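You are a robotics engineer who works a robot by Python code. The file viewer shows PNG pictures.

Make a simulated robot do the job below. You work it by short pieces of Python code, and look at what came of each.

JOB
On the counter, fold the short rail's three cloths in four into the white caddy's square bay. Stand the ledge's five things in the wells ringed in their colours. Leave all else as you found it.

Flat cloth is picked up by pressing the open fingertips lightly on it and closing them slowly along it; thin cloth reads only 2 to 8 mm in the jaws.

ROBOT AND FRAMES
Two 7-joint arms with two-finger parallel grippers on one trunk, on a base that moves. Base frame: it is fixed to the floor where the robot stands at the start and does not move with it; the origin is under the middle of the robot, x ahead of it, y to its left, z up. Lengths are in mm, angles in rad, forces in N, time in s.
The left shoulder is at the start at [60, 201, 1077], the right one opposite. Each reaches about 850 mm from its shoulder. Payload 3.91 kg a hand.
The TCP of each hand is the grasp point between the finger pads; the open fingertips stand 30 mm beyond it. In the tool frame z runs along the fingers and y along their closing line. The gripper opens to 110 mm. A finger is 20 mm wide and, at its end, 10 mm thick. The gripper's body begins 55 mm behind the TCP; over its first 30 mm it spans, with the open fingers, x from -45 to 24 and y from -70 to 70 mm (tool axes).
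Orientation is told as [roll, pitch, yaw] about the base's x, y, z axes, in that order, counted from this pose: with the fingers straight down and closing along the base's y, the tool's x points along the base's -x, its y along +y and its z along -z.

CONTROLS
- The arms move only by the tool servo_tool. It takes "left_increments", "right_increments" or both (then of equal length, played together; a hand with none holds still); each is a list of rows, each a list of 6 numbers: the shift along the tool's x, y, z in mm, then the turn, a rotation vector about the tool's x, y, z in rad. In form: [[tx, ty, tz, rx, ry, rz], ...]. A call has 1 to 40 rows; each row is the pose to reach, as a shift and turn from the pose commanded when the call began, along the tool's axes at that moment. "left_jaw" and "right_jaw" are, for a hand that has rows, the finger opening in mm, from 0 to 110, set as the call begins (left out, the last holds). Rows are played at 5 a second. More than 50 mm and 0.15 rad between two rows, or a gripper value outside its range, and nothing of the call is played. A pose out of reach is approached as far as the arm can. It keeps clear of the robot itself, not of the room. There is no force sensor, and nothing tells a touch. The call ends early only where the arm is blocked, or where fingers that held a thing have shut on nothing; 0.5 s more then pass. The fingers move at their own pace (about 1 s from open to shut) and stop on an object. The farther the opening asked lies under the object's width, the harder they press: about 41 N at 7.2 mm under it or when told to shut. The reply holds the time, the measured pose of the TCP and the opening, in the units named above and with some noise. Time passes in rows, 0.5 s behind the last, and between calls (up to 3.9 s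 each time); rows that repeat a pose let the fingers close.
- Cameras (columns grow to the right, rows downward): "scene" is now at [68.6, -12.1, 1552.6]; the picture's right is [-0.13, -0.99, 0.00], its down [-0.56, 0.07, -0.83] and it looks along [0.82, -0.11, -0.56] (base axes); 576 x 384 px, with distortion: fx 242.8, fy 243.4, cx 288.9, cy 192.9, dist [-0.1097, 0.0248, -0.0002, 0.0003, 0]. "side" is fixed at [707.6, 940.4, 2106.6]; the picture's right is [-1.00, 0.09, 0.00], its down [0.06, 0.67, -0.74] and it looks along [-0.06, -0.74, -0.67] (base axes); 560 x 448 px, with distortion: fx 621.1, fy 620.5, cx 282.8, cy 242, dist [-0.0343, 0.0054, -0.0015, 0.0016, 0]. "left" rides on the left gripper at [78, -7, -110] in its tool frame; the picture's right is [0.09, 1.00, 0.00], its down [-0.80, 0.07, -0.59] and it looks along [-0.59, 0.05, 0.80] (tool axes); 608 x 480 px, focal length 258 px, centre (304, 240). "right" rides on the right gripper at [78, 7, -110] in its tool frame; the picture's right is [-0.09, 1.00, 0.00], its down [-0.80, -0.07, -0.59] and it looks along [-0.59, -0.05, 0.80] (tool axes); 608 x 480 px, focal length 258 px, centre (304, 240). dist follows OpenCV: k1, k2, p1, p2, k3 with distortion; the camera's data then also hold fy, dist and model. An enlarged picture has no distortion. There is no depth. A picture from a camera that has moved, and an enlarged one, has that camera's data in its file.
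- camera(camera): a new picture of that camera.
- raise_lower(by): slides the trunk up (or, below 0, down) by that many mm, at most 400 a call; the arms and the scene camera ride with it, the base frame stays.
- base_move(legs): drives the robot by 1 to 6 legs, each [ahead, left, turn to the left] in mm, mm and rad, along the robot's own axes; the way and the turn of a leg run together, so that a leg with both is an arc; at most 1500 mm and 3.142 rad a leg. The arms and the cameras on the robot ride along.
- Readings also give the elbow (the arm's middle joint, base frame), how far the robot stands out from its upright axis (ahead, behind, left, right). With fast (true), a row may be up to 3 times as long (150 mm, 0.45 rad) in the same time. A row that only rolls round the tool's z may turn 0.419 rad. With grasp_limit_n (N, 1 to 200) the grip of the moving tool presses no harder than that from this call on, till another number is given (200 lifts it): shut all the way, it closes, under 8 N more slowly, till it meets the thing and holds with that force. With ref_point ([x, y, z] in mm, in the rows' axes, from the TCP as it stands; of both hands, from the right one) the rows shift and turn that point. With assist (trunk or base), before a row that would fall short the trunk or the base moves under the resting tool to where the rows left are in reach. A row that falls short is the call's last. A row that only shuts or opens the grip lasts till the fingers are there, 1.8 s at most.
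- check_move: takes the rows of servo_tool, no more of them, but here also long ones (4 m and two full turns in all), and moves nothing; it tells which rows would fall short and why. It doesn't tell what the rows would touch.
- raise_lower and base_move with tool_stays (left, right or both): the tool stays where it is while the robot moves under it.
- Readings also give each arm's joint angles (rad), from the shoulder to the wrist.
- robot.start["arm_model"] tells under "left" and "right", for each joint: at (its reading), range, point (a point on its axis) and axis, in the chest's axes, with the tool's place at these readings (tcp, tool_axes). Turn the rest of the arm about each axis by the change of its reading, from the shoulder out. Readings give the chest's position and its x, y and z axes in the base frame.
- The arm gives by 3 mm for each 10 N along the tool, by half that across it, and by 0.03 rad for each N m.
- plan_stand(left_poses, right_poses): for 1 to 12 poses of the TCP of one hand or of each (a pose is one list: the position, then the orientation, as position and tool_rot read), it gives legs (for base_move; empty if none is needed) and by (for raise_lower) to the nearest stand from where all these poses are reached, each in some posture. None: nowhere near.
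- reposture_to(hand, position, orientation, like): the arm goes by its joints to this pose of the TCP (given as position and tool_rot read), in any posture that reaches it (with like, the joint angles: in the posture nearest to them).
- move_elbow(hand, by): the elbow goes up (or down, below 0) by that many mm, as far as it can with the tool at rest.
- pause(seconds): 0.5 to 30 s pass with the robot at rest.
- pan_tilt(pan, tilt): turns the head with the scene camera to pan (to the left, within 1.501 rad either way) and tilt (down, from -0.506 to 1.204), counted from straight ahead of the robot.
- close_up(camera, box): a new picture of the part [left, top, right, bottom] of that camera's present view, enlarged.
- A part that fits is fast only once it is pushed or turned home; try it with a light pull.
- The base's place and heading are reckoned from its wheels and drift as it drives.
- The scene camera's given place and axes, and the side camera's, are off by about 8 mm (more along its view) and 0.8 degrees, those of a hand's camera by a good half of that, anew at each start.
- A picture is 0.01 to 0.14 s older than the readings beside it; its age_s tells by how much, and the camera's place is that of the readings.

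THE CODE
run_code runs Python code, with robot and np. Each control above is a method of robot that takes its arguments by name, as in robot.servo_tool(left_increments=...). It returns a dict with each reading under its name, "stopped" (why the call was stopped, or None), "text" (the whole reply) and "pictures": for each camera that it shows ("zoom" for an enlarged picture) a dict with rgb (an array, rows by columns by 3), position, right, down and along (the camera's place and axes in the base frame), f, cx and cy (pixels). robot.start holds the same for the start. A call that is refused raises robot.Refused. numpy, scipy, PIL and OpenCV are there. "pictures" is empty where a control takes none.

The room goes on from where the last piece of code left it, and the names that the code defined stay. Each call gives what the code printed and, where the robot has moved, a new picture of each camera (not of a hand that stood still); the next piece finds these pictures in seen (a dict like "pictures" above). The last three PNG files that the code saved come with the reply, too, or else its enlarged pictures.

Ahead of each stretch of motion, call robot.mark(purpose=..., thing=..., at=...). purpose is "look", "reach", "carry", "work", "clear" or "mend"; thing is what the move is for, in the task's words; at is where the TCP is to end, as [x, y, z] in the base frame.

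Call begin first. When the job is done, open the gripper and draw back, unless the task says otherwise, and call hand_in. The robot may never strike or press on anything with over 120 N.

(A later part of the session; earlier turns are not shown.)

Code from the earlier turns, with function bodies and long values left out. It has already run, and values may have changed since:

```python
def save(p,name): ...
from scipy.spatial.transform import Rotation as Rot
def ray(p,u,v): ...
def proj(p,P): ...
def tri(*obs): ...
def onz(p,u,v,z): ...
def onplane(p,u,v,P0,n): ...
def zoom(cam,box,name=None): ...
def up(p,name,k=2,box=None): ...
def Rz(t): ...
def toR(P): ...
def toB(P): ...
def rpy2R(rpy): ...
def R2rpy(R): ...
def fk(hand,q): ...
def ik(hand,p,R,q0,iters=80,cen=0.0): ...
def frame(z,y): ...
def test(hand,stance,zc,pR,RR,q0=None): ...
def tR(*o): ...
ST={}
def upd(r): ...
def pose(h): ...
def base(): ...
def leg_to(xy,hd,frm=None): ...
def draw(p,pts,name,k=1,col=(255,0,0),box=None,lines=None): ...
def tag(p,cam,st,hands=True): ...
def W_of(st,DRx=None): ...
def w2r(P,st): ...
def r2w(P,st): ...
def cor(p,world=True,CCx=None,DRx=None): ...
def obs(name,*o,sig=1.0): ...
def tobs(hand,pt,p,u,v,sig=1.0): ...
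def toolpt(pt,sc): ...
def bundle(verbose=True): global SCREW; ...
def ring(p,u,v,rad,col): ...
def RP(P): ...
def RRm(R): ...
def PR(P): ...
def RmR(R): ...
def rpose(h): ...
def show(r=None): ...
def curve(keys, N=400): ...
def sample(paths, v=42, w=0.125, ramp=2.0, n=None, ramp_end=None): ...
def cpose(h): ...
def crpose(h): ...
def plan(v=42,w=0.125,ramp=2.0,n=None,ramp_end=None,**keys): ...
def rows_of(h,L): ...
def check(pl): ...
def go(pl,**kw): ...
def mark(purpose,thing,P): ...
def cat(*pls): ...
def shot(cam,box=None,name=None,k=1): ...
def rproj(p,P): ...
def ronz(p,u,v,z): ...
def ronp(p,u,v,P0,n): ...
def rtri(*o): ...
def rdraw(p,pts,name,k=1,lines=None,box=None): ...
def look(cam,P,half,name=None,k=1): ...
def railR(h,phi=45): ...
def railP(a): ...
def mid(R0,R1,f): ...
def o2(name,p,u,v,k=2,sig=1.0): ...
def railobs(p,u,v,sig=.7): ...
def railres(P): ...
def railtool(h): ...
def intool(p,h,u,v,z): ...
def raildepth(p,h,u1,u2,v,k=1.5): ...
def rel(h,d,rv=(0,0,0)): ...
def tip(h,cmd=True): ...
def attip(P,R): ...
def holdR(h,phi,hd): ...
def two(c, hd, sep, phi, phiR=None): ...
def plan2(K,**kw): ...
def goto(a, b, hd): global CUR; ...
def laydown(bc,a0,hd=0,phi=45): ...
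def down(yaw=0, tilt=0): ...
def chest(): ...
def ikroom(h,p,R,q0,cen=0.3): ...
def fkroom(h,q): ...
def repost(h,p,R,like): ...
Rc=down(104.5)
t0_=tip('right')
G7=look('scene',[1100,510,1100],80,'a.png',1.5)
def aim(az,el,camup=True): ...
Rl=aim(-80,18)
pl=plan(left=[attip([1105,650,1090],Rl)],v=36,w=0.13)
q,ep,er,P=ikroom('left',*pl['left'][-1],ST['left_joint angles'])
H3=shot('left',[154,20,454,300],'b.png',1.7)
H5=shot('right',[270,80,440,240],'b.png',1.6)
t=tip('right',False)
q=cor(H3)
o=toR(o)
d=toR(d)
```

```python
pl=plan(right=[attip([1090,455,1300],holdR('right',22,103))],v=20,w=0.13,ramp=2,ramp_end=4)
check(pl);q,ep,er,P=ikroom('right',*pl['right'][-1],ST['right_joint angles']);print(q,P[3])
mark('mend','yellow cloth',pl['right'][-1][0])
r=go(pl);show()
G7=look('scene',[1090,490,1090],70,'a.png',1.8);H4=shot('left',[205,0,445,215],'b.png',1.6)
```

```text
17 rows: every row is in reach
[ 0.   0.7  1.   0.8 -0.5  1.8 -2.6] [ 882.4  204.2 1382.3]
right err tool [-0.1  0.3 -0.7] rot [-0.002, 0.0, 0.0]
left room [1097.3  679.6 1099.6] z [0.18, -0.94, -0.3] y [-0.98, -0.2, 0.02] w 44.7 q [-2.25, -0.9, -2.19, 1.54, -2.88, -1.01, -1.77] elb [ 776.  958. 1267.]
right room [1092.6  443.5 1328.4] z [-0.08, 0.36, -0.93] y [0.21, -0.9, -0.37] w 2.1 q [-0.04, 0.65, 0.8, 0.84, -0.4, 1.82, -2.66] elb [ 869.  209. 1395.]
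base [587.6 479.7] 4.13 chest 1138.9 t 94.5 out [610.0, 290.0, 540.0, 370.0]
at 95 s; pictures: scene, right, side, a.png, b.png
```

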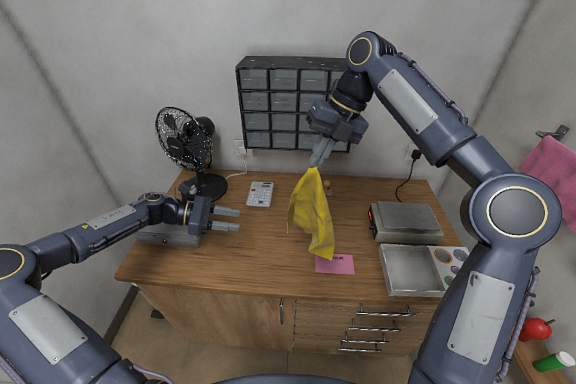

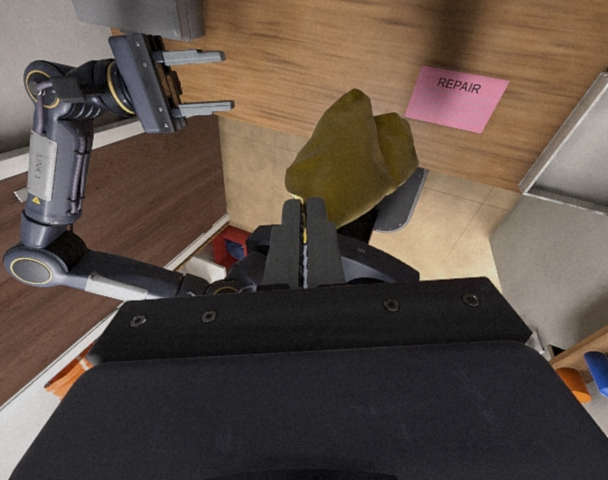

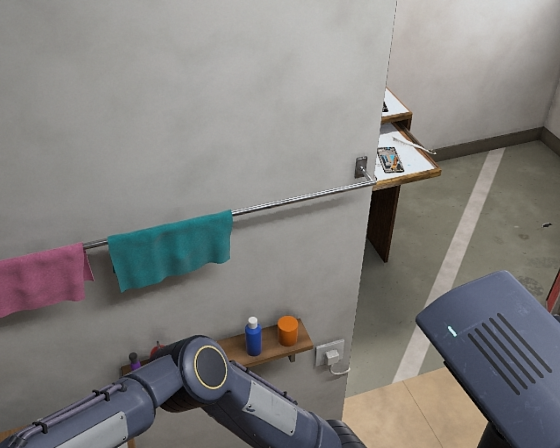

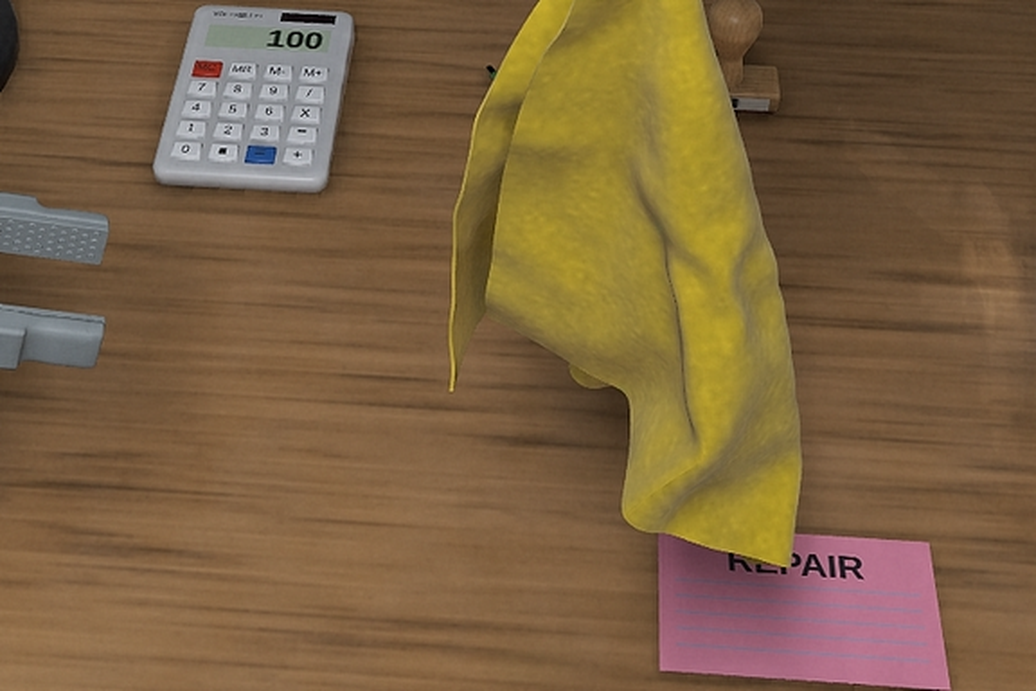

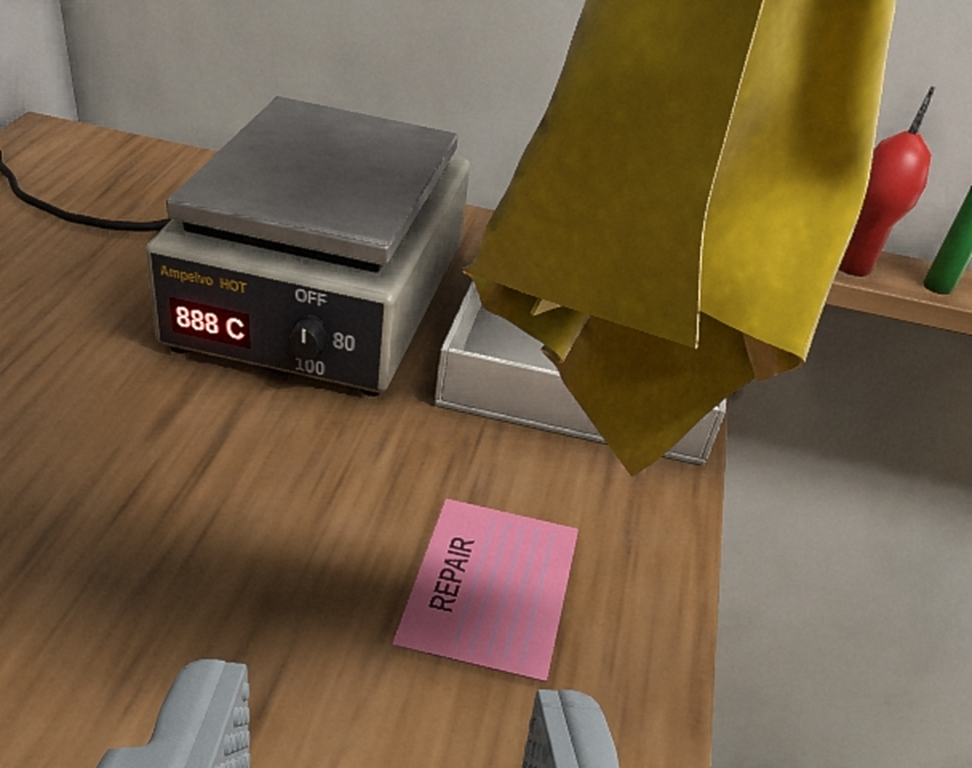

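```python
def match_edge(pa,ka,pt,pb,kb,poly):
    poly=np.array(poly,float);best=None
    s_=np.r_[0,np.cumsum(np.linalg.norm(np.diff(poly,axis=0),axis=1))]
    for t in np.linspace(0,s_[-1],150):
        X,e=rtri((pa,pt[0]/ka,pt[1]/ka),(pb,np.interp(t,s_,poly[:,0])/kb,np.interp(t,s_,poly[:,1])/kb))
        if best is None or e[0]<best[1][0]: best=(X,e)
    return best
cA,e=rtri((G7,452/1.8,391/1.8),(H4,697/1.6,347/1.6));print(cA,e,np.linalg.norm(cA-tip('right',False)))
ed=[(452,391),(451,330),(454,260),(456,205),(472,150),(497,80),(540,0)]
for pt in[(700,280),(708,200),(735,100),(760,10)]: print('edge',match_edge(H4,1.6,pt,G7,1.8,ed))
low=[(452,391),(465,355),(487,312)]
for pt in[(650,330),(590,312)]: print('low',match_edge(H4,1.6,pt,G7,1.8,low))
print('Bcorner',rtri((G7,487/1.8,303/1.8),(H4,535/1.6,315/1.6)),'bottom',rtri((G7,792/1.8,567/1.8),(H4,633/1.6,475/1.6)))
```

```text
[1060.   510.3 1096.6] [2.2, 2.2] 213.6330469149599
edge (array([1066.1,  511.8, 1112.7]), [0.2, 0.2])
edge (array([1070.1,  512. , 1128.3]), [0.2, 0.2])
edge (array([1070.7,  511.5, 1145.4]), [0.0, 0.0])
edge (array([1071.2,  511.2, 1159. ]), [0.1, 0.1])
low (array([1073.7,  507.2, 1098.3]), [0.0, 0.0])
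low (array([1089.1,  502.6, 1097.6]), [0.0, 0.0])
Bcorner (array([1103. ,  501.1, 1093.9]), [0.5, 0.5]) bottom (array([1059.6,  375.1,  989.7]), [4.4, 4.4])
at 95 s; pictures: none, as the robot has not moved
```

```python
def aimd(az,el):
    R=aim(az,el);return R@np.diag([-1.,-1,1])
Rl=aimd(-22,22)
gA=np.array([1080,506,1110.]);pre=attip(gA-60*Rl[:,2],Rl)
for qs in([0.3,0.3,0,2,0,0.3,0],[0.5,0.5,0.5,2,-1.5,0.8,1.5],[0.5,0.5,-0.5,2,1,0.8,-1],[1,0.6,0.6,2,0,-0.8,0],[1.2,0.7,0.5,2,-2,0.8,1.5]):
    q,ep,er,P=ikroom('left',*pre,qs,cen=0.1);print(q.round(2).tolist(),round(ep,1),round(er,2),P[3].round(),P[5].round())
    q2,ep,er,P=ikroom('left',*attip([1200,620,1150],holdR('left',20,-45)),q,cen=0.0);print('   then',q2.round(2).tolist(),round(ep,1))
```

```text
[-0.58, 0.25, -0.06, 2.44, 0.33, -0.62, -0.51] 0.0 0.0 [ 696.  756. 1462.] [ 826.  608. 1220.]
   then [0.26, 0.92, 1.12, 1.05, -1.0, 1.44, -1.81] 0.0
[0.49, 0.54, 1.19, 2.44, -2.45, 0.88, 1.98] 0.0 0.0 [ 771.  869. 1383.] [ 826.  609. 1221.]
   then [-0.52, 0.75, -0.58, 1.05, -2.84, -1.21, 0.71] 0.1
[-1.63, 0.71, -1.35, 2.44, 2.67, 0.67, -2.48] 0.0 0.0 [ 626.  561. 1455.] [ 826.  608. 1221.]
   then [-0.71, 0.92, -1.12, 1.05, 0.76, 1.33, -2.65] 0.0
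[0.13, 0.32, 0.73, 2.44, 0.53, -0.71, -0.84] 0.0 0.0 [ 728.  812. 1436.] [ 826.  608. 1220.]
   then [0.06, 0.76, 0.59, 1.05, -0.57, 1.27, -1.98] 0.0
[0.57, 0.67, 1.32, 2.44, -2.4, 0.98, 1.84] 0.0 0.0 [ 793.  891. 1349.] [ 826.  609. 1221.]
   then [-0.52, 0.75, -0.58, 1.05, -2.84, -1.21, 0.71] 0.1
at 95 s; pictures: none, as the robot has not moved
```

```python
q0=np.array(ST['left_joint angles'])
Rl=aimd(-25,22);pre=attip(gA-70*Rl[:,2]+[0,10,0],Rl)
cands=[]
for qs in([0.49,0.54,1.19,2.44,-2.45,0.88,1.98],[0.13,0.32,0.73,2.44,0.53,-0.71,-0.84],[0.8,0.9,1.4,2.44,-2.3,1.1,1.7]):
    q,ep,er,P=ikroom('left',*pre,qs,cen=0);cands.append(q);print(q.round(2).tolist(),round(ep,1),P[3].round())
    print([ (fkroom('left',q0+(q-q0)*t)[0]).round().tolist() for t in np.linspace(0,1,8)])
```

```text
[0.69, 0.46, 1.28, 2.47, -2.52, 0.71, 2.0] 0.0 [ 732.  883. 1391.]
[[1095.0, 679.0, 1101.0], [1087.0, 746.0, 1248.0], [1050.0, 744.0, 1353.0], [1036.0, 683.0, 1378.0], [1047.0, 613.0, 1323.0], [1048.0, 567.0, 1229.0], [1025.0, 548.0, 1159.0], [996.0, 555.0, 1147.0]]
[0.28, 0.23, 0.77, 2.47, 0.34, -0.58, -0.72] 0.1 [ 695.  820. 1441.]
[[1095.0, 679.0, 1101.0], [1067.0, 721.0, 1291.0], [1005.0, 723.0, 1429.0], [967.0, 676.0, 1493.0], [978.0, 612.0, 1478.0], [1015.0, 569.0, 1393.0], [1031.0, 555.0, 1268.0], [996.0, 555.0, 1147.0]]
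[0.79, 0.82, 1.54, 2.47, -2.34, 0.98, 1.59] 0.0 [ 788.  937. 1294.]
[[1095.0, 679.0, 1101.0], [1089.0, 743.0, 1272.0], [1056.0, 715.0, 1377.0], [1056.0, 628.0, 1370.0], [1070.0, 553.0, 1271.0], [1053.0, 515.0, 1161.0], [1018.0, 510.0, 1117.0], [996.0, 555.0, 1147.0]]
at 95 s; pictures: none, as the robot has not moved
```

```python
mark('mend','yellow cloth',pre[0])
try: r=repost('left',pre[0],pre[1],cands[0])
except robot.Refused as e: print('refused',e)
G7=look('scene',[1070,500,1110],50,'a.png',1.6);H4=look('left',gA,110,'b.png',1.6)
```

```text
left room [ 996.   555.3 1147.3] z [0.84, -0.39, -0.37] y [0.42, 0.91, 0.0] w 44.7 q [0.71, 0.48, 1.31, 2.47, -2.51, 0.73, 1.96] elb [ 735.  888. 1386.]
right room [1092.6  443.1 1328.2] z [-0.08, 0.36, -0.93] y [0.21, -0.9, -0.37] w 2.1 q [-0.02, 0.66, 0.84, 0.84, -0.43, 1.83, -2.65] elb [ 871.  207. 1392.]
base [587.6 479.7] 4.13 chest 1138.8 t 101.8 out [610.0, 290.0, 480.0, 370.0]
at 102 s; pictures: scene, left, side, a.png, b.png
```

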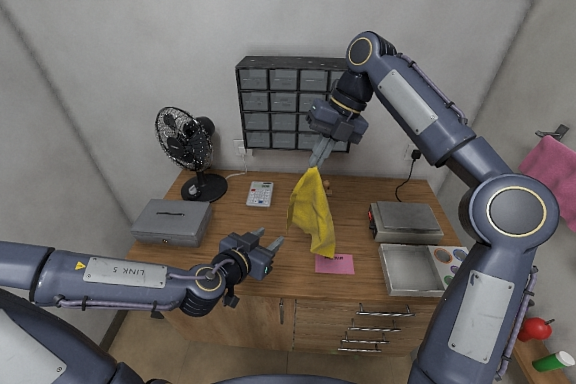

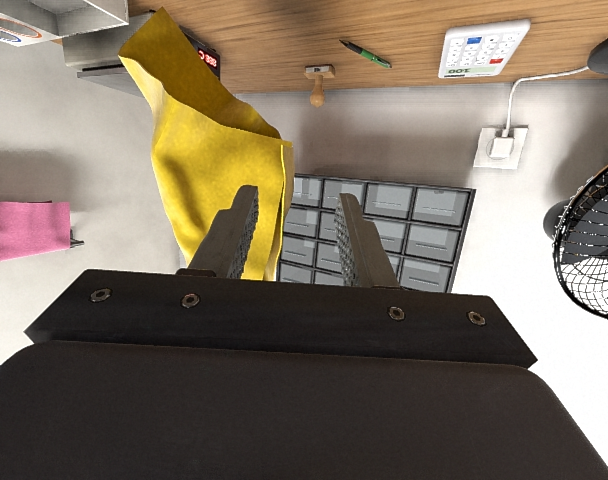

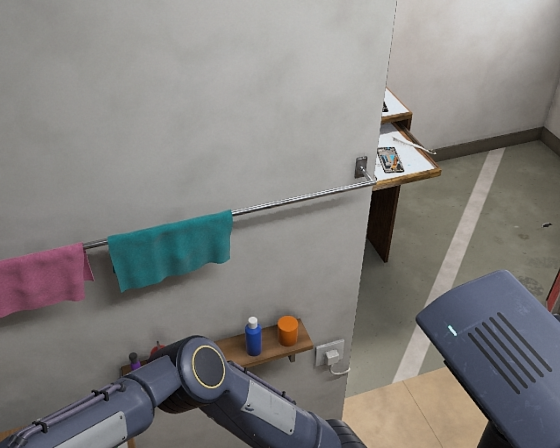

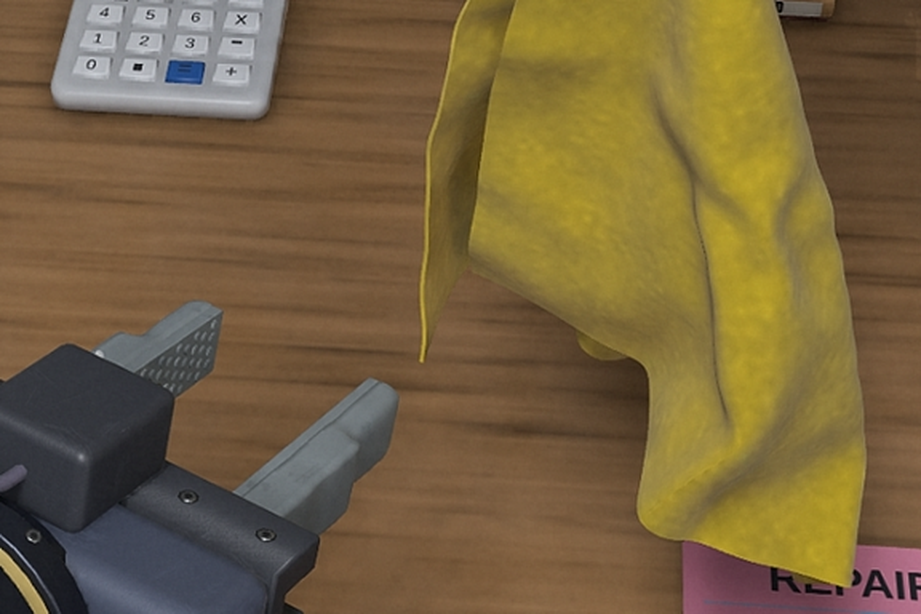

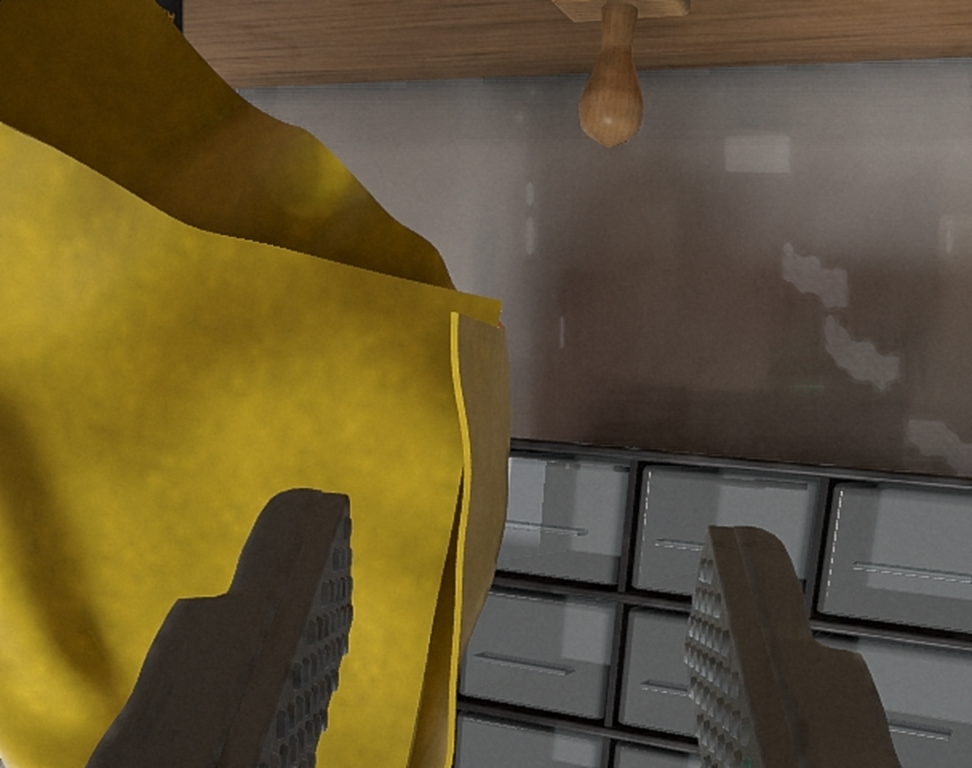

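```python
cA,e=rtri((G7,422/1.6,361/1.6),(H4,455/1.6,313/1.6));print(cA,e)
print('B',rtri((G7,467/1.6,268/1.6),(H4,500/1.6,300/1.6)))
ed=[(422,361),(423,300),(427,220),(428,150),(447,70),(466,0)]
E=[match_edge(H4,1.6,pt,G7,1.6,ed) for pt in[(459,390),(466,460),(460,560)]];print(E)
print('Bsheet',match_edge(H4,1.6,(350,265),G7,1.6,[(467,268),(575,328),(645,365)]))
```

```text
[1056.7  511.4 1100.2] [0.2, 0.2]
B (array([1098.4,  500. , 1093.8]), [1.1, 1.1])
[(array([1059.7,  511.5, 1112.1]), [0.1, 0.1]), (array([1063.7,  511.5, 1123.4]), [0.1, 0.1]), (array([1065. ,  511. , 1140.8]), [0.0, 0.0])]
Bsheet (array([1085.2,  472.7, 1089.5]), [0.1, 0.1])
at 102 s; pictures: none, as the robot has not moved
```

```python
Rl=aimd(-19,18);gA=np.array([1060,511.5,1113.])+19*Rl[:,2]
pl=plan(left=[attip(gA-30*Rl[:,2],Rl),attip(gA,Rl)],v=18,ramp=1.5,ramp_end=2)
mark('mend','yellow cloth',pl['left'][-1][0])
r=go(pl,left_jaw=34)
r=go({'left':[crpose('left')]},left_jaw=0,grasp_limit_n=12);show()
G7=look('scene',[1070,500,1110],50,'a.png',1.4);H4=look('left',gA,80,'b.png',1.4)
```

```text
left err tool [ 0.3 -0.1 -0.1] rot [0.002, -0.001, 0.004]
left err tool [-0.1 -0.   0.3] rot [0.004, 0.006, 0.001]
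left room [1050.4  514.8 1116.4] z [0.9, -0.31, -0.31] y [0.33, 0.94, 0.0] w 1.8 q [0.35, 0.83, 1.04, 2.33, -2.64, 1.1, 1.95] elb [ 853.  857. 1324.]
right room [1092.6  443.  1328.3] z [-0.08, 0.36, -0.93] y [0.21, -0.9, -0.37] w 2.1 q [-0.02, 0.66, 0.84, 0.84, -0.43, 1.83, -2.64] elb [ 871.  207. 1392.]
base [587.6 479.7] 4.13 chest 1138.8 t 105.9 out [610.0, 290.0, 440.0, 370.0]
at 106 s; pictures: scene, left, side, a.png, b.png
```

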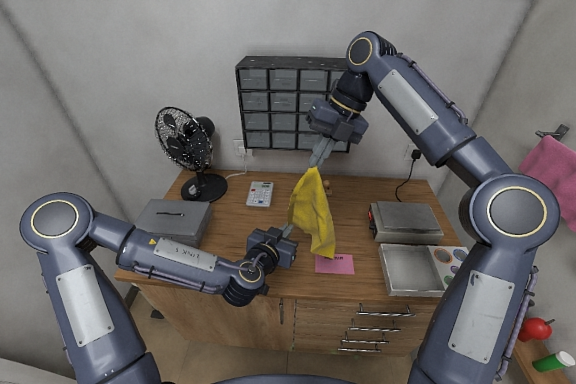

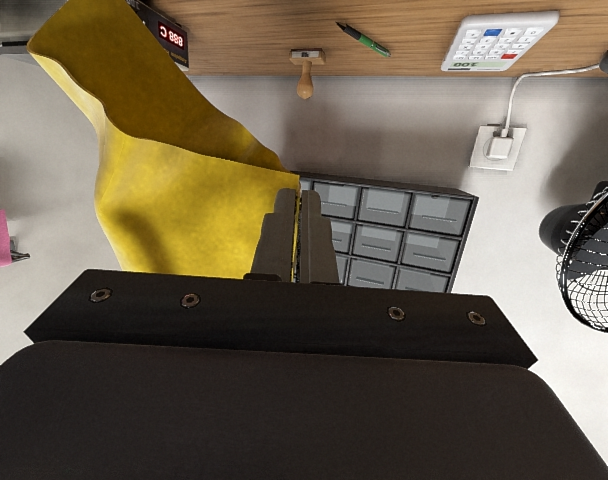

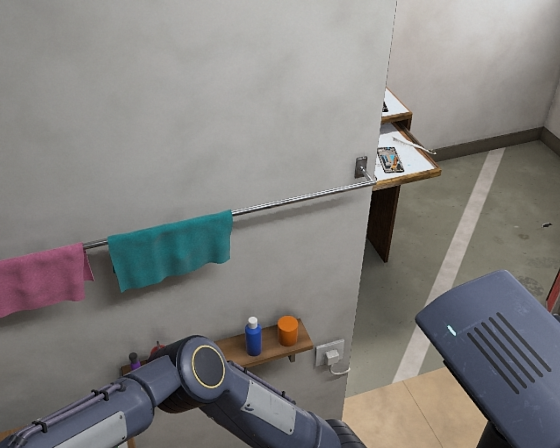

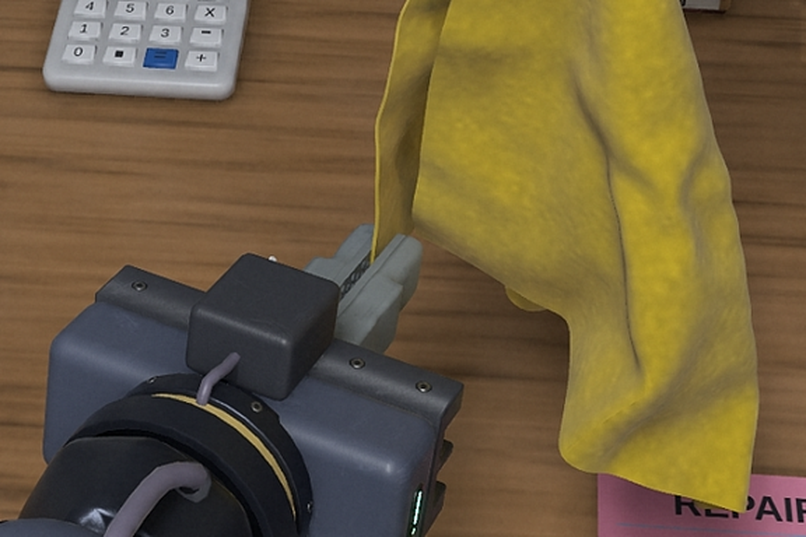

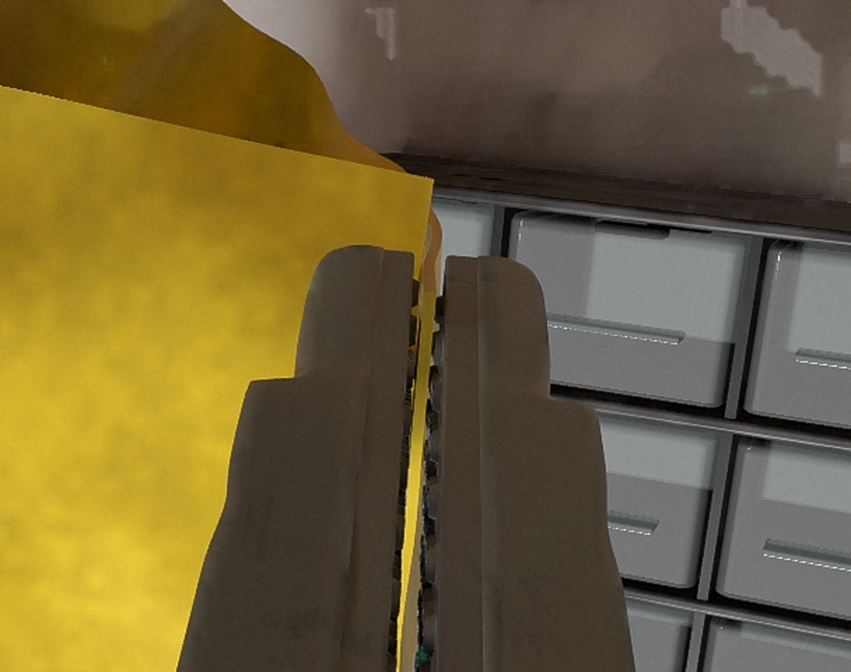

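```python
def twoY(c,hd,sep,phiL,phiR=0):
    l=Rz(np.radians(hd))@np.array([0,1.,0]);c=np.array(c,float)
    RR=Rot.from_rotvec(-l*np.radians(phiR)).as_matrix()@down(hd+255)
    return attip(c+l*sep/2,holdR('left',phiL,hd)),attip(c-l*sep/2,RR)
kl,kr=twoY([1110,595,1175],-40,197,15)
cl=crpose('left');cr=crpose('right')
pl=plan(left=[attip([1120,615,1110],mid(cl[1],kl[1],.5)),kl],right=[attip([1070,480,1245],mid(cr[1],kr[1],.5)),kr],v=30,w=0.11,ramp=2,ramp_end=4)
check(pl)
q=np.array(ST['left_joint angles'])
for (p,R),(p2,R2) in zip(pl['left'],pl['right']):
    q,ep,er,P=ikroom('left',p,R,q,cen=0);print(q.round(2).tolist(),round(np.linalg.norm(p+30*R[:,2]-p2-30*R2[:,2])))
```

```text
22 rows: every row is in reach
[0.37, 0.82, 1.04, 2.32, -2.65, 1.06, 1.93] 199
[0.43, 0.76, 1.04, 2.31, -2.65, 0.93, 1.86] 195
[0.49, 0.69, 1.04, 2.28, -2.64, 0.75, 1.77] 191
[0.54, 0.62, 1.02, 2.24, -2.62, 0.57, 1.68] 187
[0.55, 0.55, 0.97, 2.2, -2.6, 0.4, 1.59] 184
[0.53, 0.49, 0.89, 2.14, -2.57, 0.23, 1.49] 181
[0.45, 0.42, 0.74, 2.08, -2.54, 0.06, 1.4] 178
[0.3, 0.37, 0.54, 2.01, -2.55, -0.11, 1.35] 175
[0.17, 0.35, 0.36, 1.94, -2.63, -0.25, 1.37] 173
[0.1, 0.35, 0.26, 1.87, -2.74, -0.37, 1.39] 172
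[0.05, 0.36, 0.2, 1.8, -2.83, -0.48, 1.4] 171
[-0.06, 0.37, 0.06, 1.72, -2.84, -0.6, 1.33] 170
[-0.18, 0.39, -0.09, 1.64, -2.84, -0.71, 1.26] 171
[-0.28, 0.43, -0.22, 1.56, -2.84, -0.81, 1.19] 172
[-0.36, 0.46, -0.34, 1.47, -2.84, -0.91, 1.11] 174
[-0.43, 0.51, -0.44, 1.39, -2.84, -1.01, 1.04] 176
[-0.48, 0.55, -0.53, 1.31, -2.84, -1.1, 0.96] 180
[-0.52, 0.6, -0.61, 1.22, -2.84, -1.18, 0.88] 185
[-0.54, 0.65, -0.67, 1.15, -2.84, -1.25, 0.81] 190
[-0.56, 0.68, -0.71, 1.1, -2.84, -1.3, 0.77] 194
[-0.56, 0.7, -0.73, 1.06, -2.84, -1.32, 0.74] 196
[-0.56, 0.71, -0.74, 1.05, -2.84, -1.33, 0.73] 197
at 106 s; pictures: scene, side
```

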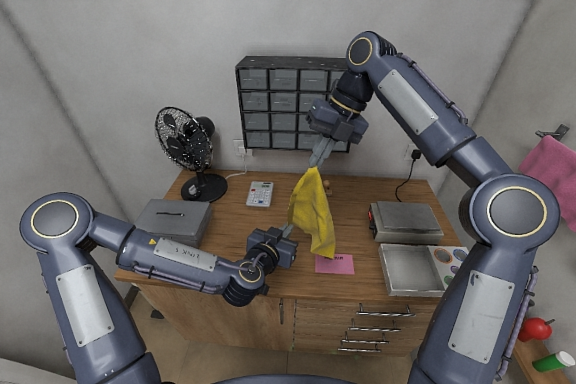

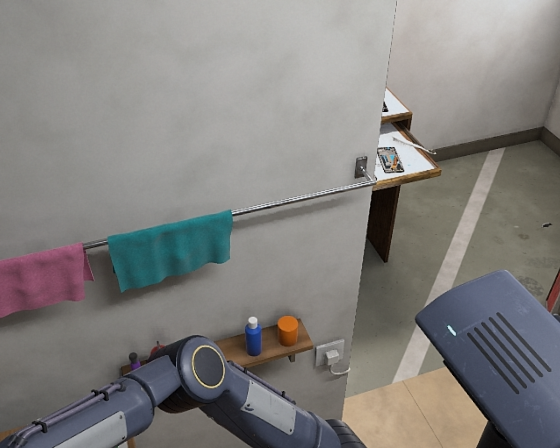

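```python
def simq(pl,h,every=2):
    q=np.array(ST[h+'_joint angles']);out=[]
    for i,(p,R) in enumerate(pl[h]):
        q,ep,er,P=ikroom(h,p,R,q,cen=0)
        if i%every==0 or i==len(pl[h])-1: out.append((np.round(q,1).tolist(),P[3].round().tolist(),round(ep)))
    for o in out: print(h,o)
def seps(pl): return [round(float(np.linalg.norm(p+30*R[:,2]-p2-30*R2[:,2]))) for (p,R),(p2,R2) in zip(pl['left'],pl['right'])]
R1=aimd(-15,68)
pl=plan(left=[attip([1070,590,1085],R1),attip([1130,650,1130],mid(R1,kl[1],.6)),kl],right=[attip([1075,470,1215],mid(cr[1],kr[1],.4)),attip([1055,505,1190],mid(cr[1],kr[1],.8)),kr],v=30,w=0.12,ramp=2,ramp_end=4)
check(pl);simq(pl,'left');simq(pl,'right',4);print(seps(pl))
```

```text
25 rows: every row is in reach
left ([0.4, 0.8, 1.0, 2.3, -2.6, 1.1, 1.9], [849.0, 857.0, 1328.0], 0)
left ([0.4, 0.6, 1.1, 2.2, -2.2, 0.8, 1.7], [808.0, 859.0, 1366.0], 0)
left ([0.4, 0.5, 1.0, 2.1, -1.7, 0.6, 1.2], [774.0, 848.0, 1396.0], 0)
left ([0.4, 0.5, 1.0, 1.9, -1.2, 0.8, 0.7], [777.0, 856.0, 1389.0], 0)
left ([0.4, 0.6, 1.1, 1.8, -1.0, 1.0, 0.3], [792.0, 865.0, 1372.0], 0)
left ([0.5, 0.7, 1.1, 1.7, -1.0, 1.1, -0.0], [801.0, 873.0, 1359.0], 0)
left ([0.5, 0.7, 1.2, 1.6, -1.0, 1.2, -0.3], [808.0, 880.0, 1347.0], 0)
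left ([0.5, 0.7, 1.2, 1.5, -1.0, 1.3, -0.6], [817.0, 883.0, 1336.0], 0)
left ([0.5, 0.8, 1.2, 1.4, -1.0, 1.4, -0.9], [828.0, 882.0, 1326.0], 0)
left ([0.5, 0.8, 1.2, 1.3, -1.0, 1.4, -1.2], [841.0, 877.0, 1318.0], 0)
left ([0.4, 0.9, 1.3, 1.2, -1.1, 1.5, -1.5], [854.0, 868.0, 1312.0], 0)
left ([0.4, 0.9, 1.3, 1.1, -1.1, 1.6, -1.7], [864.0, 858.0, 1308.0], 0)
left ([0.3, 0.9, 1.3, 1.1, -1.1, 1.6, -1.8], [867.0, 854.0, 1308.0], 0)
right ([-0.0, 0.7, 0.8, 0.8, -0.4, 1.8, -2.6], [874.0, 208.0, 1391.0], 0)
right ([-0.0, 0.7, 0.8, 1.0, -0.5, 1.7, -2.7], [872.0, 203.0, 1391.0], 0)
right ([-0.0, 0.7, 0.8, 1.2, -0.6, 1.6, -2.7], [876.0, 211.0, 1390.0], 0)
right ([-0.1, 0.7, 0.8, 1.2, -0.6, 1.6, -2.7], [880.0, 224.0, 1390.0], 0)
right ([-0.1, 0.7, 0.8, 1.2, -0.7, 1.6, -2.7], [883.0, 236.0, 1389.0], 0)
right ([-0.2, 0.7, 0.8, 1.2, -0.7, 1.6, -2.7], [886.0, 247.0, 1389.0], 0)
right ([-0.2, 0.7, 0.8, 1.2, -0.7, 1.6, -2.7], [887.0, 252.0, 1388.0], 0)
[199, 195, 190, 185, 181, 176, 173, 170, 168, 167, 166, 166, 167, 167, 168, 170, 172, 175, 179, 182, 187, 191, 194, 196, 197]
at 106 s; pictures: scene, side
```

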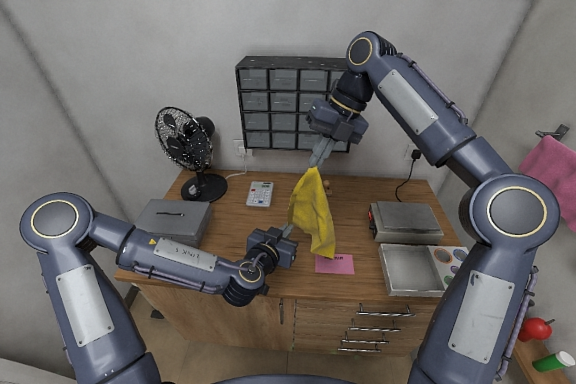

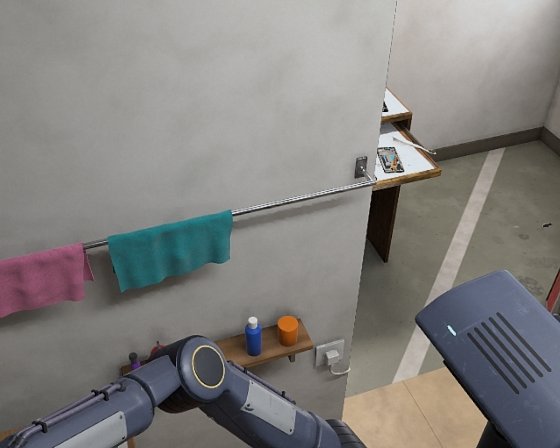

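```python
kl,kr=twoY([1110,595,1185],-40,197,15)
pl=plan(left=[attip([1070,595,1150],R1),attip([1130,655,1175],mid(R1,kl[1],.6)),kl],right=[attip([1075,460,1265],mid(cr[1],kr[1],.4)),attip([1055,500,1215],mid(cr[1],kr[1],.8)),kr],v=30,w=0.12,ramp=2,ramp_end=4)
check(pl);print(seps(pl))
mark('mend','yellow cloth',pl['right'][-1][0])
r=go(pl);show()
G7=look('scene',[1110,595,1070],75,'a.png',1.6)
```

```text
25 rows: every row is in reach
[198, 193, 188, 182, 177, 174, 171, 169, 168, 168, 168, 168, 169, 170, 171, 173, 176, 178, 181, 185, 189, 192, 195, 196, 197]
left err tool [-0.4  0.1  0.4] rot [0.004, -0.004, -0.002]
right err tool [ 0.7 -0.3 -0.4] rot [0.003, 0.002, 0.004]
left room [1167.3  675.  1213.6] z [0.19, -0.17, -0.97] y [0.74, -0.62, 0.26] w 2.1 q [0.33, 0.9, 1.31, 1.03, -1.12, 1.67, -1.74] elb [ 869.  851. 1306.]
right room [1047.   520.2 1215.4] z [-0.0, 0.0, -1.0] y [0.57, -0.82, -0.0] w 2.1 q [-0.21, 0.73, 0.78, 1.21, -0.7, 1.66, -2.72] elb [ 882.  253. 1391.]
base [587.6 479.7] 4.13 chest 1137.9 t 111.4 out [650.0, 290.0, 430.0, 320.0]
at 112 s; pictures: scene, right, left, side, a.png
```

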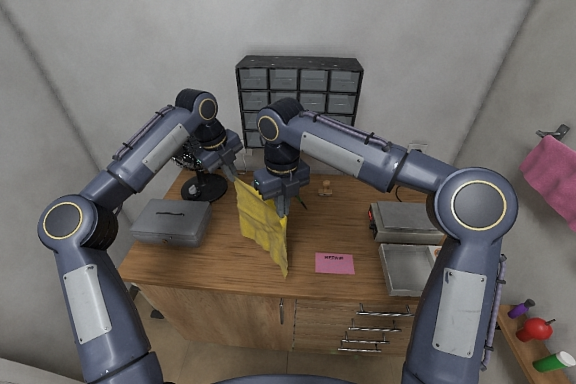

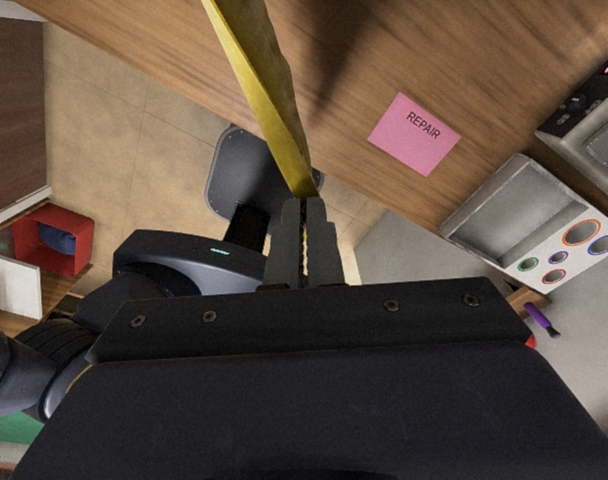

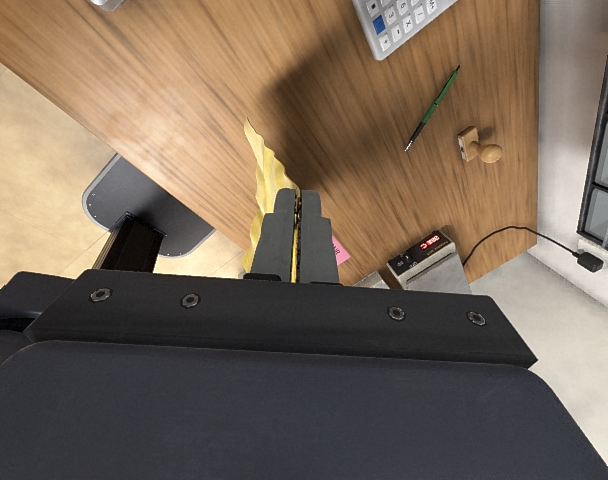

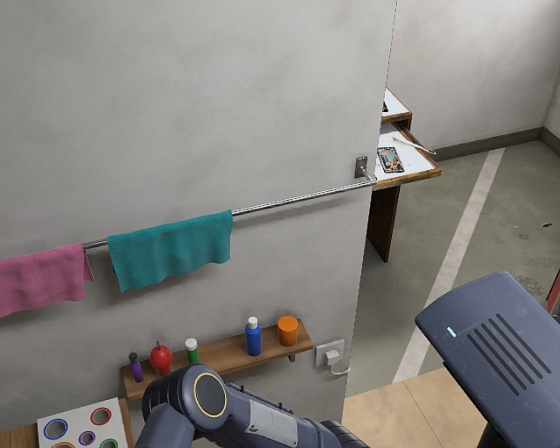

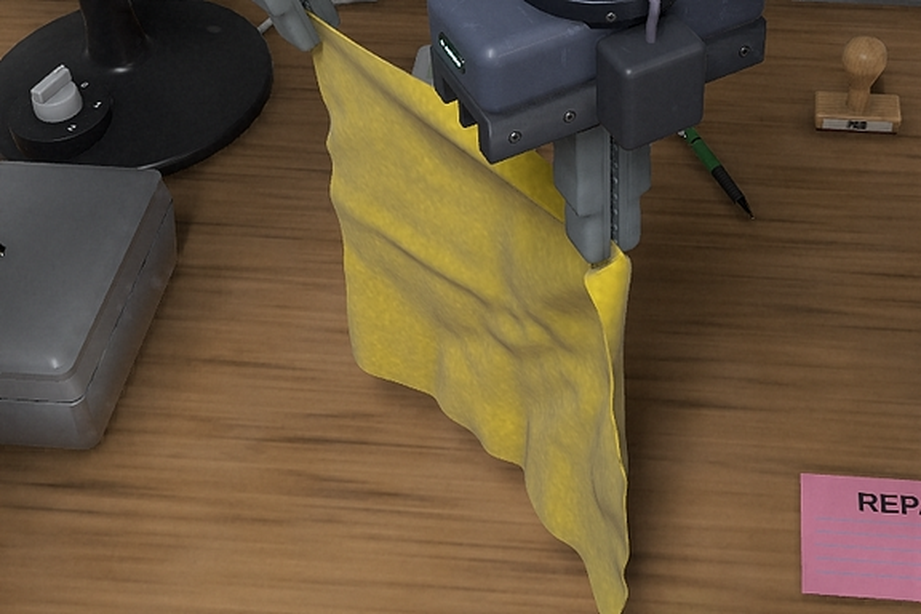

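```python
HD=-40;f=Rz(np.radians(HD))@np.array([1.,0,0]);l=Rz(np.radians(HD))@np.array([0,1.,0])
h0=np.array([1138,605,900.])-61*f
PY=lambda s_,z,phi=18,phiR=0:twoY(h0+f*s_+[0,0,z],HD,197,phi,phiR)
p1=plan2([PY(-40,280),PY(-42,245)],v=26,ramp=2,ramp_end=1)
keys=[PY(-42,245),PY(0,205),PY(80,145),PY(150,100)]
p2=sample({'left':curve([k[0] for k in keys]),'right':curve([k[1] for k in keys])},v=21,ramp=1,ramp_end=3)
pl=cat(p1,p2);check(pl)
mark('mend','yellow cloth, first fold',pl['right'][-1][0])
r=go(pl);show()
G7=look('scene',[1130,610,920],65,'a.png',1.6)
```

```text
20 rows: every row is in reach
left err tool [-0.3 -0.1  0.1] rot [0.005, 0.0, -0.001]
right err tool [ 0.2  0.6 -0.6] rot [0.003, 0.002, 0.004]
left room [1262.2  629.  1028.4] z [0.23, -0.2, -0.95] y [0.73, -0.61, 0.3] w 2.1 q [0.25, 1.27, 1.15, 0.89, -1.31, 1.33, -1.79] elb [ 934.  812. 1206.]
right room [1143.3  471.9 1030.6] z [-0.0, 0.0, -1.0] y [0.57, -0.82, -0.0] w 2.1 q [-0.01, 0.99, 0.63, 1.25, -0.87, 1.31, -2.88] elb [ 946.  239. 1315.]
base [587.6 479.7] 4.13 chest 1139.5 t 117.6 out [730.0, 290.0, 380.0, 340.0]
at 118 s; pictures: scene, right, left, side, a.png
```

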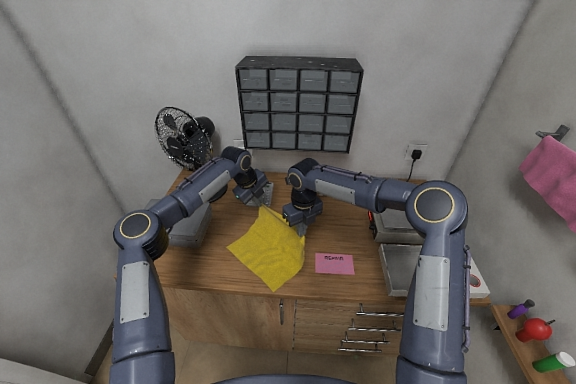

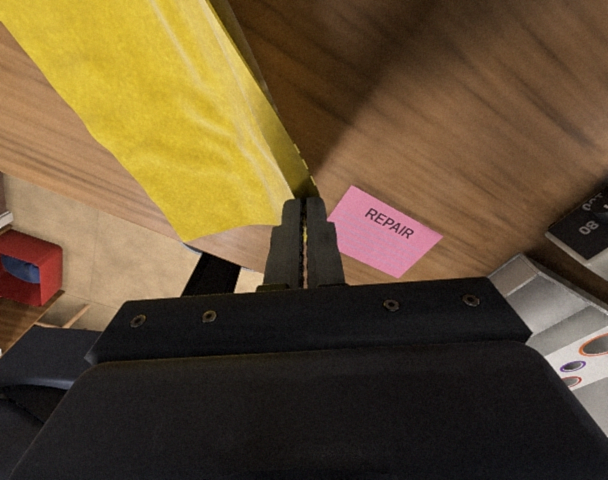

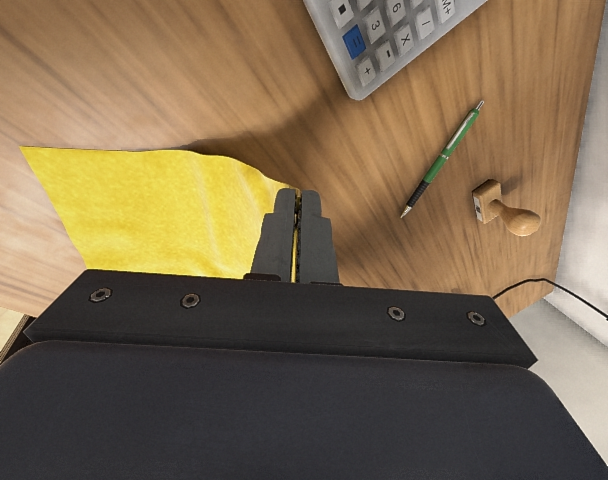

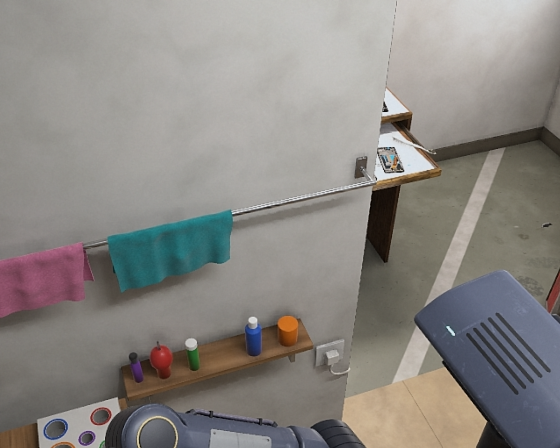

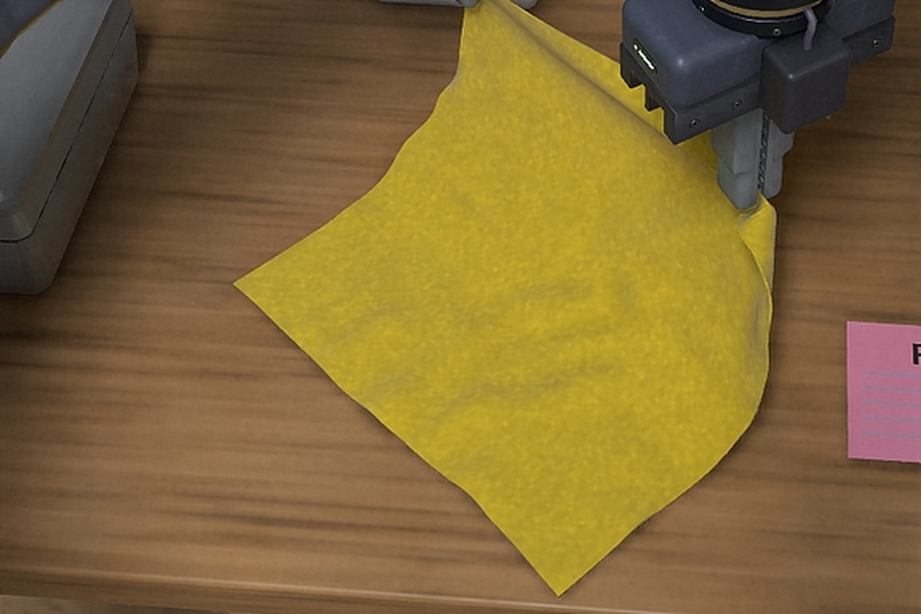

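```python
cLb=ronz(G7,233/1.6,285/1.6,901);cRb=ronz(G7,559/1.6,597/1.6,901)
FLf=shot('left');FRf=shot('right')
print(cLb,ronz(FLf,19,146,901),cRb,ronz(FRf,176,242,901))
for c in(cLb,cRb): print((c-h0)@f,(c-h0)@l)
```

```text
[1140.6  733.8  901. ] [1142.7  733.1  901. ] [989.7 546.8 901. ] [987.1 553.  901. ]
-19.752210604428384 100.34143277899048
-15.179989422798963 -139.94199379130953
at 118 s; pictures: none, as the robot has not moved
```

```python
def PZ(sL,zL,sR,zR,dl,phi):
    return twoY(h0+f*sL+l*dl+[0,0,zL],HD,197,phi)[0],twoY(h0+f*sR+l*dl+[0,0,zR],HD,197,phi)[1]
pl=plan2([PZ(90,100,90,100,-5,26),PZ(20,58,16,56,-10,36),PZ(-3,16,-9,11,-10,40)],v=19,ramp=2,ramp_end=3)
check(pl)
mark('mend','yellow cloth, first fold',pl['right'][-1][0])
r=go(pl);show()
G7=look('scene',[1120,610,910],60,'a.png',1.6)
```

```text
13 rows: every row is in reach
left err tool [-0.1 -0.6  0.3] rot [0.005, 0.0, -0.0]
right err tool [ 0.3 -0.8 -0.2] rot [0.003, 0.0, 0.004]
left room [1130.8  726.5  938.4] z [0.49, -0.41, -0.77] y [0.59, -0.49, 0.64] w 2.1 q [1.02, 1.26, 1.24, 1.74, -1.5, 0.73, -1.7] elb [ 776.  986. 1144.]
right room [1014.5  567.7  941.2] z [-0.0, 0.0, -1.0] y [0.57, -0.82, -0.0] w 2.1 q [-0.2, 1.09, 0.57, 1.6, -0.98, 1.03, -2.4] elb [ 953.  304. 1306.]
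base [587.6 479.7] 4.13 chest 1139.7 t 120.6 out [590.0, 290.0, 570.0, 290.0]
at 121 s; pictures: scene, right, left, side, a.png
```

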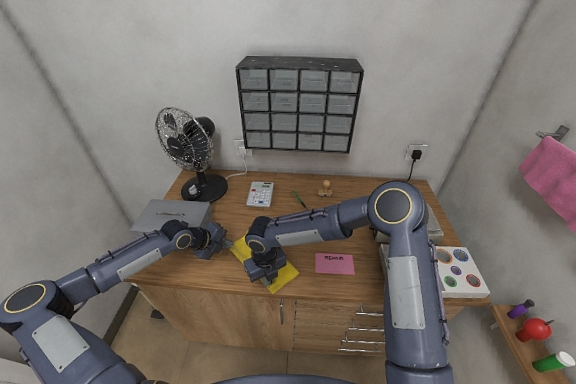

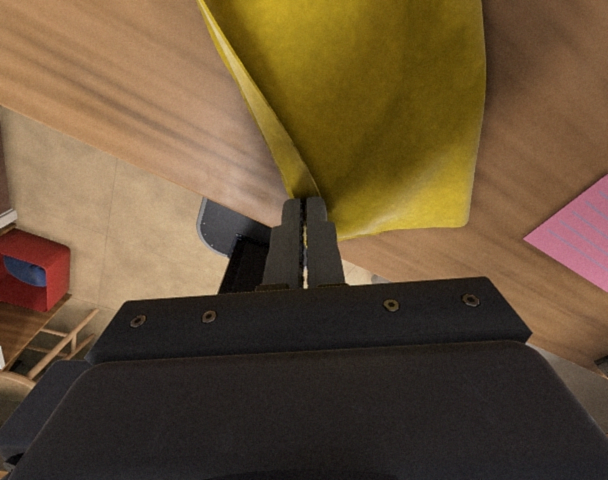

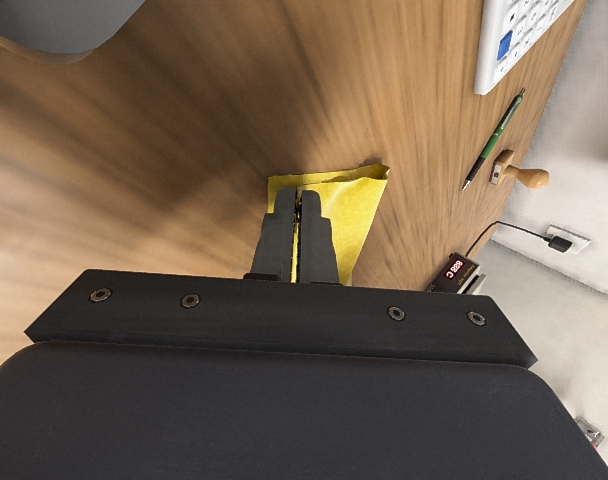

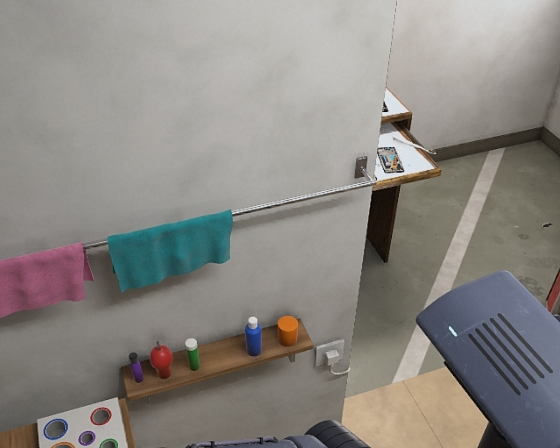

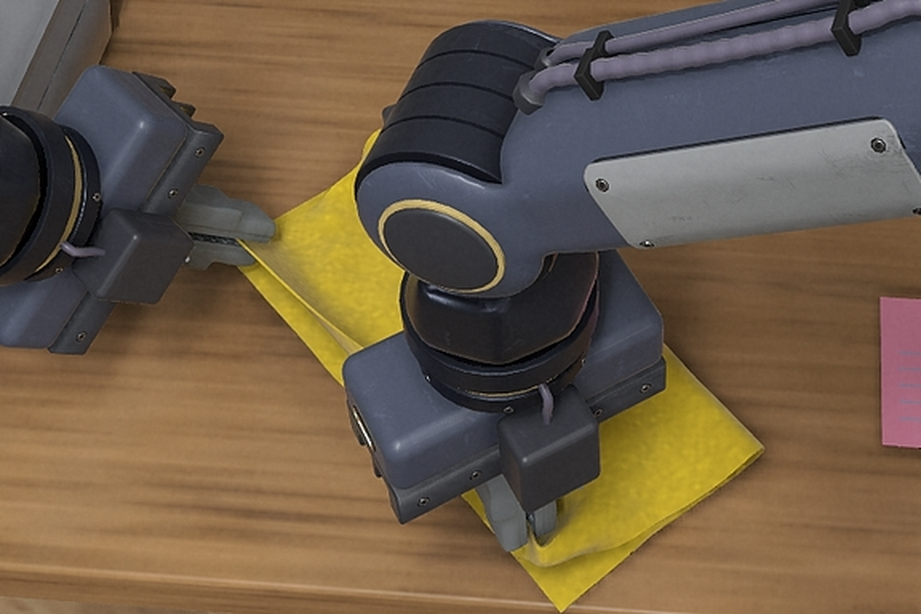

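```python
def pinR(h,hd,lean=12,phi=0):
    R=holdR(h,phi,hd);return R@Rot.from_rotvec([0,-np.radians(lean),0]).as_matrix()
def pin2(c,hd,sep,lean=12,phi=0):
    l=Rz(np.radians(hd))@np.array([0,1.,0]);c=np.array(c,float)
    return attip(c+l*sep/2,pinR('left',hd,lean,phi)),attip(c-l*sep/2,pinR('right',hd,lean,phi))
print(pinR('left',0)[:,2],pinR('right',0)[:,2])
cc=h0+42*f-19*l
kl,kr=pin2(cc+[0,0,75],50,96,14)
cl=crpose('left');cr=crpose('right');tl,tr=tip('left'),tip('right')
hold={'left':[cl]*2,'right':[cr]*2}
pl=cat(hold,plan(left=[attip(tl-50*cl[1][:,2],cl[1]),attip(tl-30*cl[1][:,2]+[-20,-10,70],mid(cl[1],kl[1],.3)),kl],right=[attip(tr-6*f+[0,0,45],cr[1]),attip(tr+[50,-20,85],mid(cr[1],kr[1],.3)),kr],v=30,w=0.13,ramp=4,ramp_end=2))
check(pl);simq(pl,'left',4);simq(pl,'right',4);print(seps(pl))
```

```text
[-0.  -0.2 -1. ] [ 0.   0.2 -1. ]
19 rows: every row is in reach
left ([1.0, 1.3, 1.2, 1.7, -1.5, 0.7, -1.7], [777.0, 987.0, 1142.0], 0)
left ([1.1, 1.2, 1.3, 1.8, -1.5, 0.8, -1.7], [759.0, 995.0, 1161.0], 0)
left ([1.0, 1.0, 1.3, 1.9, -1.4, 0.9, -1.0], [765.0, 978.0, 1235.0], 0)
left ([0.8, 0.9, 1.2, 1.9, -1.4, 1.0, -0.4], [800.0, 946.0, 1266.0], 0)
left ([0.6, 0.9, 1.1, 1.8, -1.3, 1.1, 0.1], [835.0, 916.0, 1273.0], 0)
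left ([0.6, 0.9, 1.1, 1.8, -1.3, 1.1, 0.2], [843.0, 909.0, 1273.0], 0)
right ([-0.2, 1.1, 0.6, 1.6, -1.0, 1.0, -2.4], [954.0, 305.0, 1305.0], 0)
right ([-0.2, 1.0, 0.6, 1.6, -0.9, 1.1, -2.4], [947.0, 299.0, 1319.0], 0)
right ([-0.2, 1.0, 0.6, 1.4, -0.8, 1.2, -2.3], [944.0, 289.0, 1323.0], 0)
right ([-0.2, 1.1, 0.5, 1.1, -0.7, 1.3, -2.1], [956.0, 302.0, 1303.0], 0)
right ([-0.2, 1.2, 0.5, 0.9, -0.6, 1.4, -1.8], [967.0, 321.0, 1276.0], 0)
right ([-0.2, 1.2, 0.5, 0.8, -0.5, 1.4, -1.7], [970.0, 326.0, 1268.0], 0)
[197, 197, 197, 197, 195, 191, 185, 176, 165, 154, 142, 131, 120, 111, 103, 98, 95, 96, 96]
at 121 s; pictures: scene, side
```

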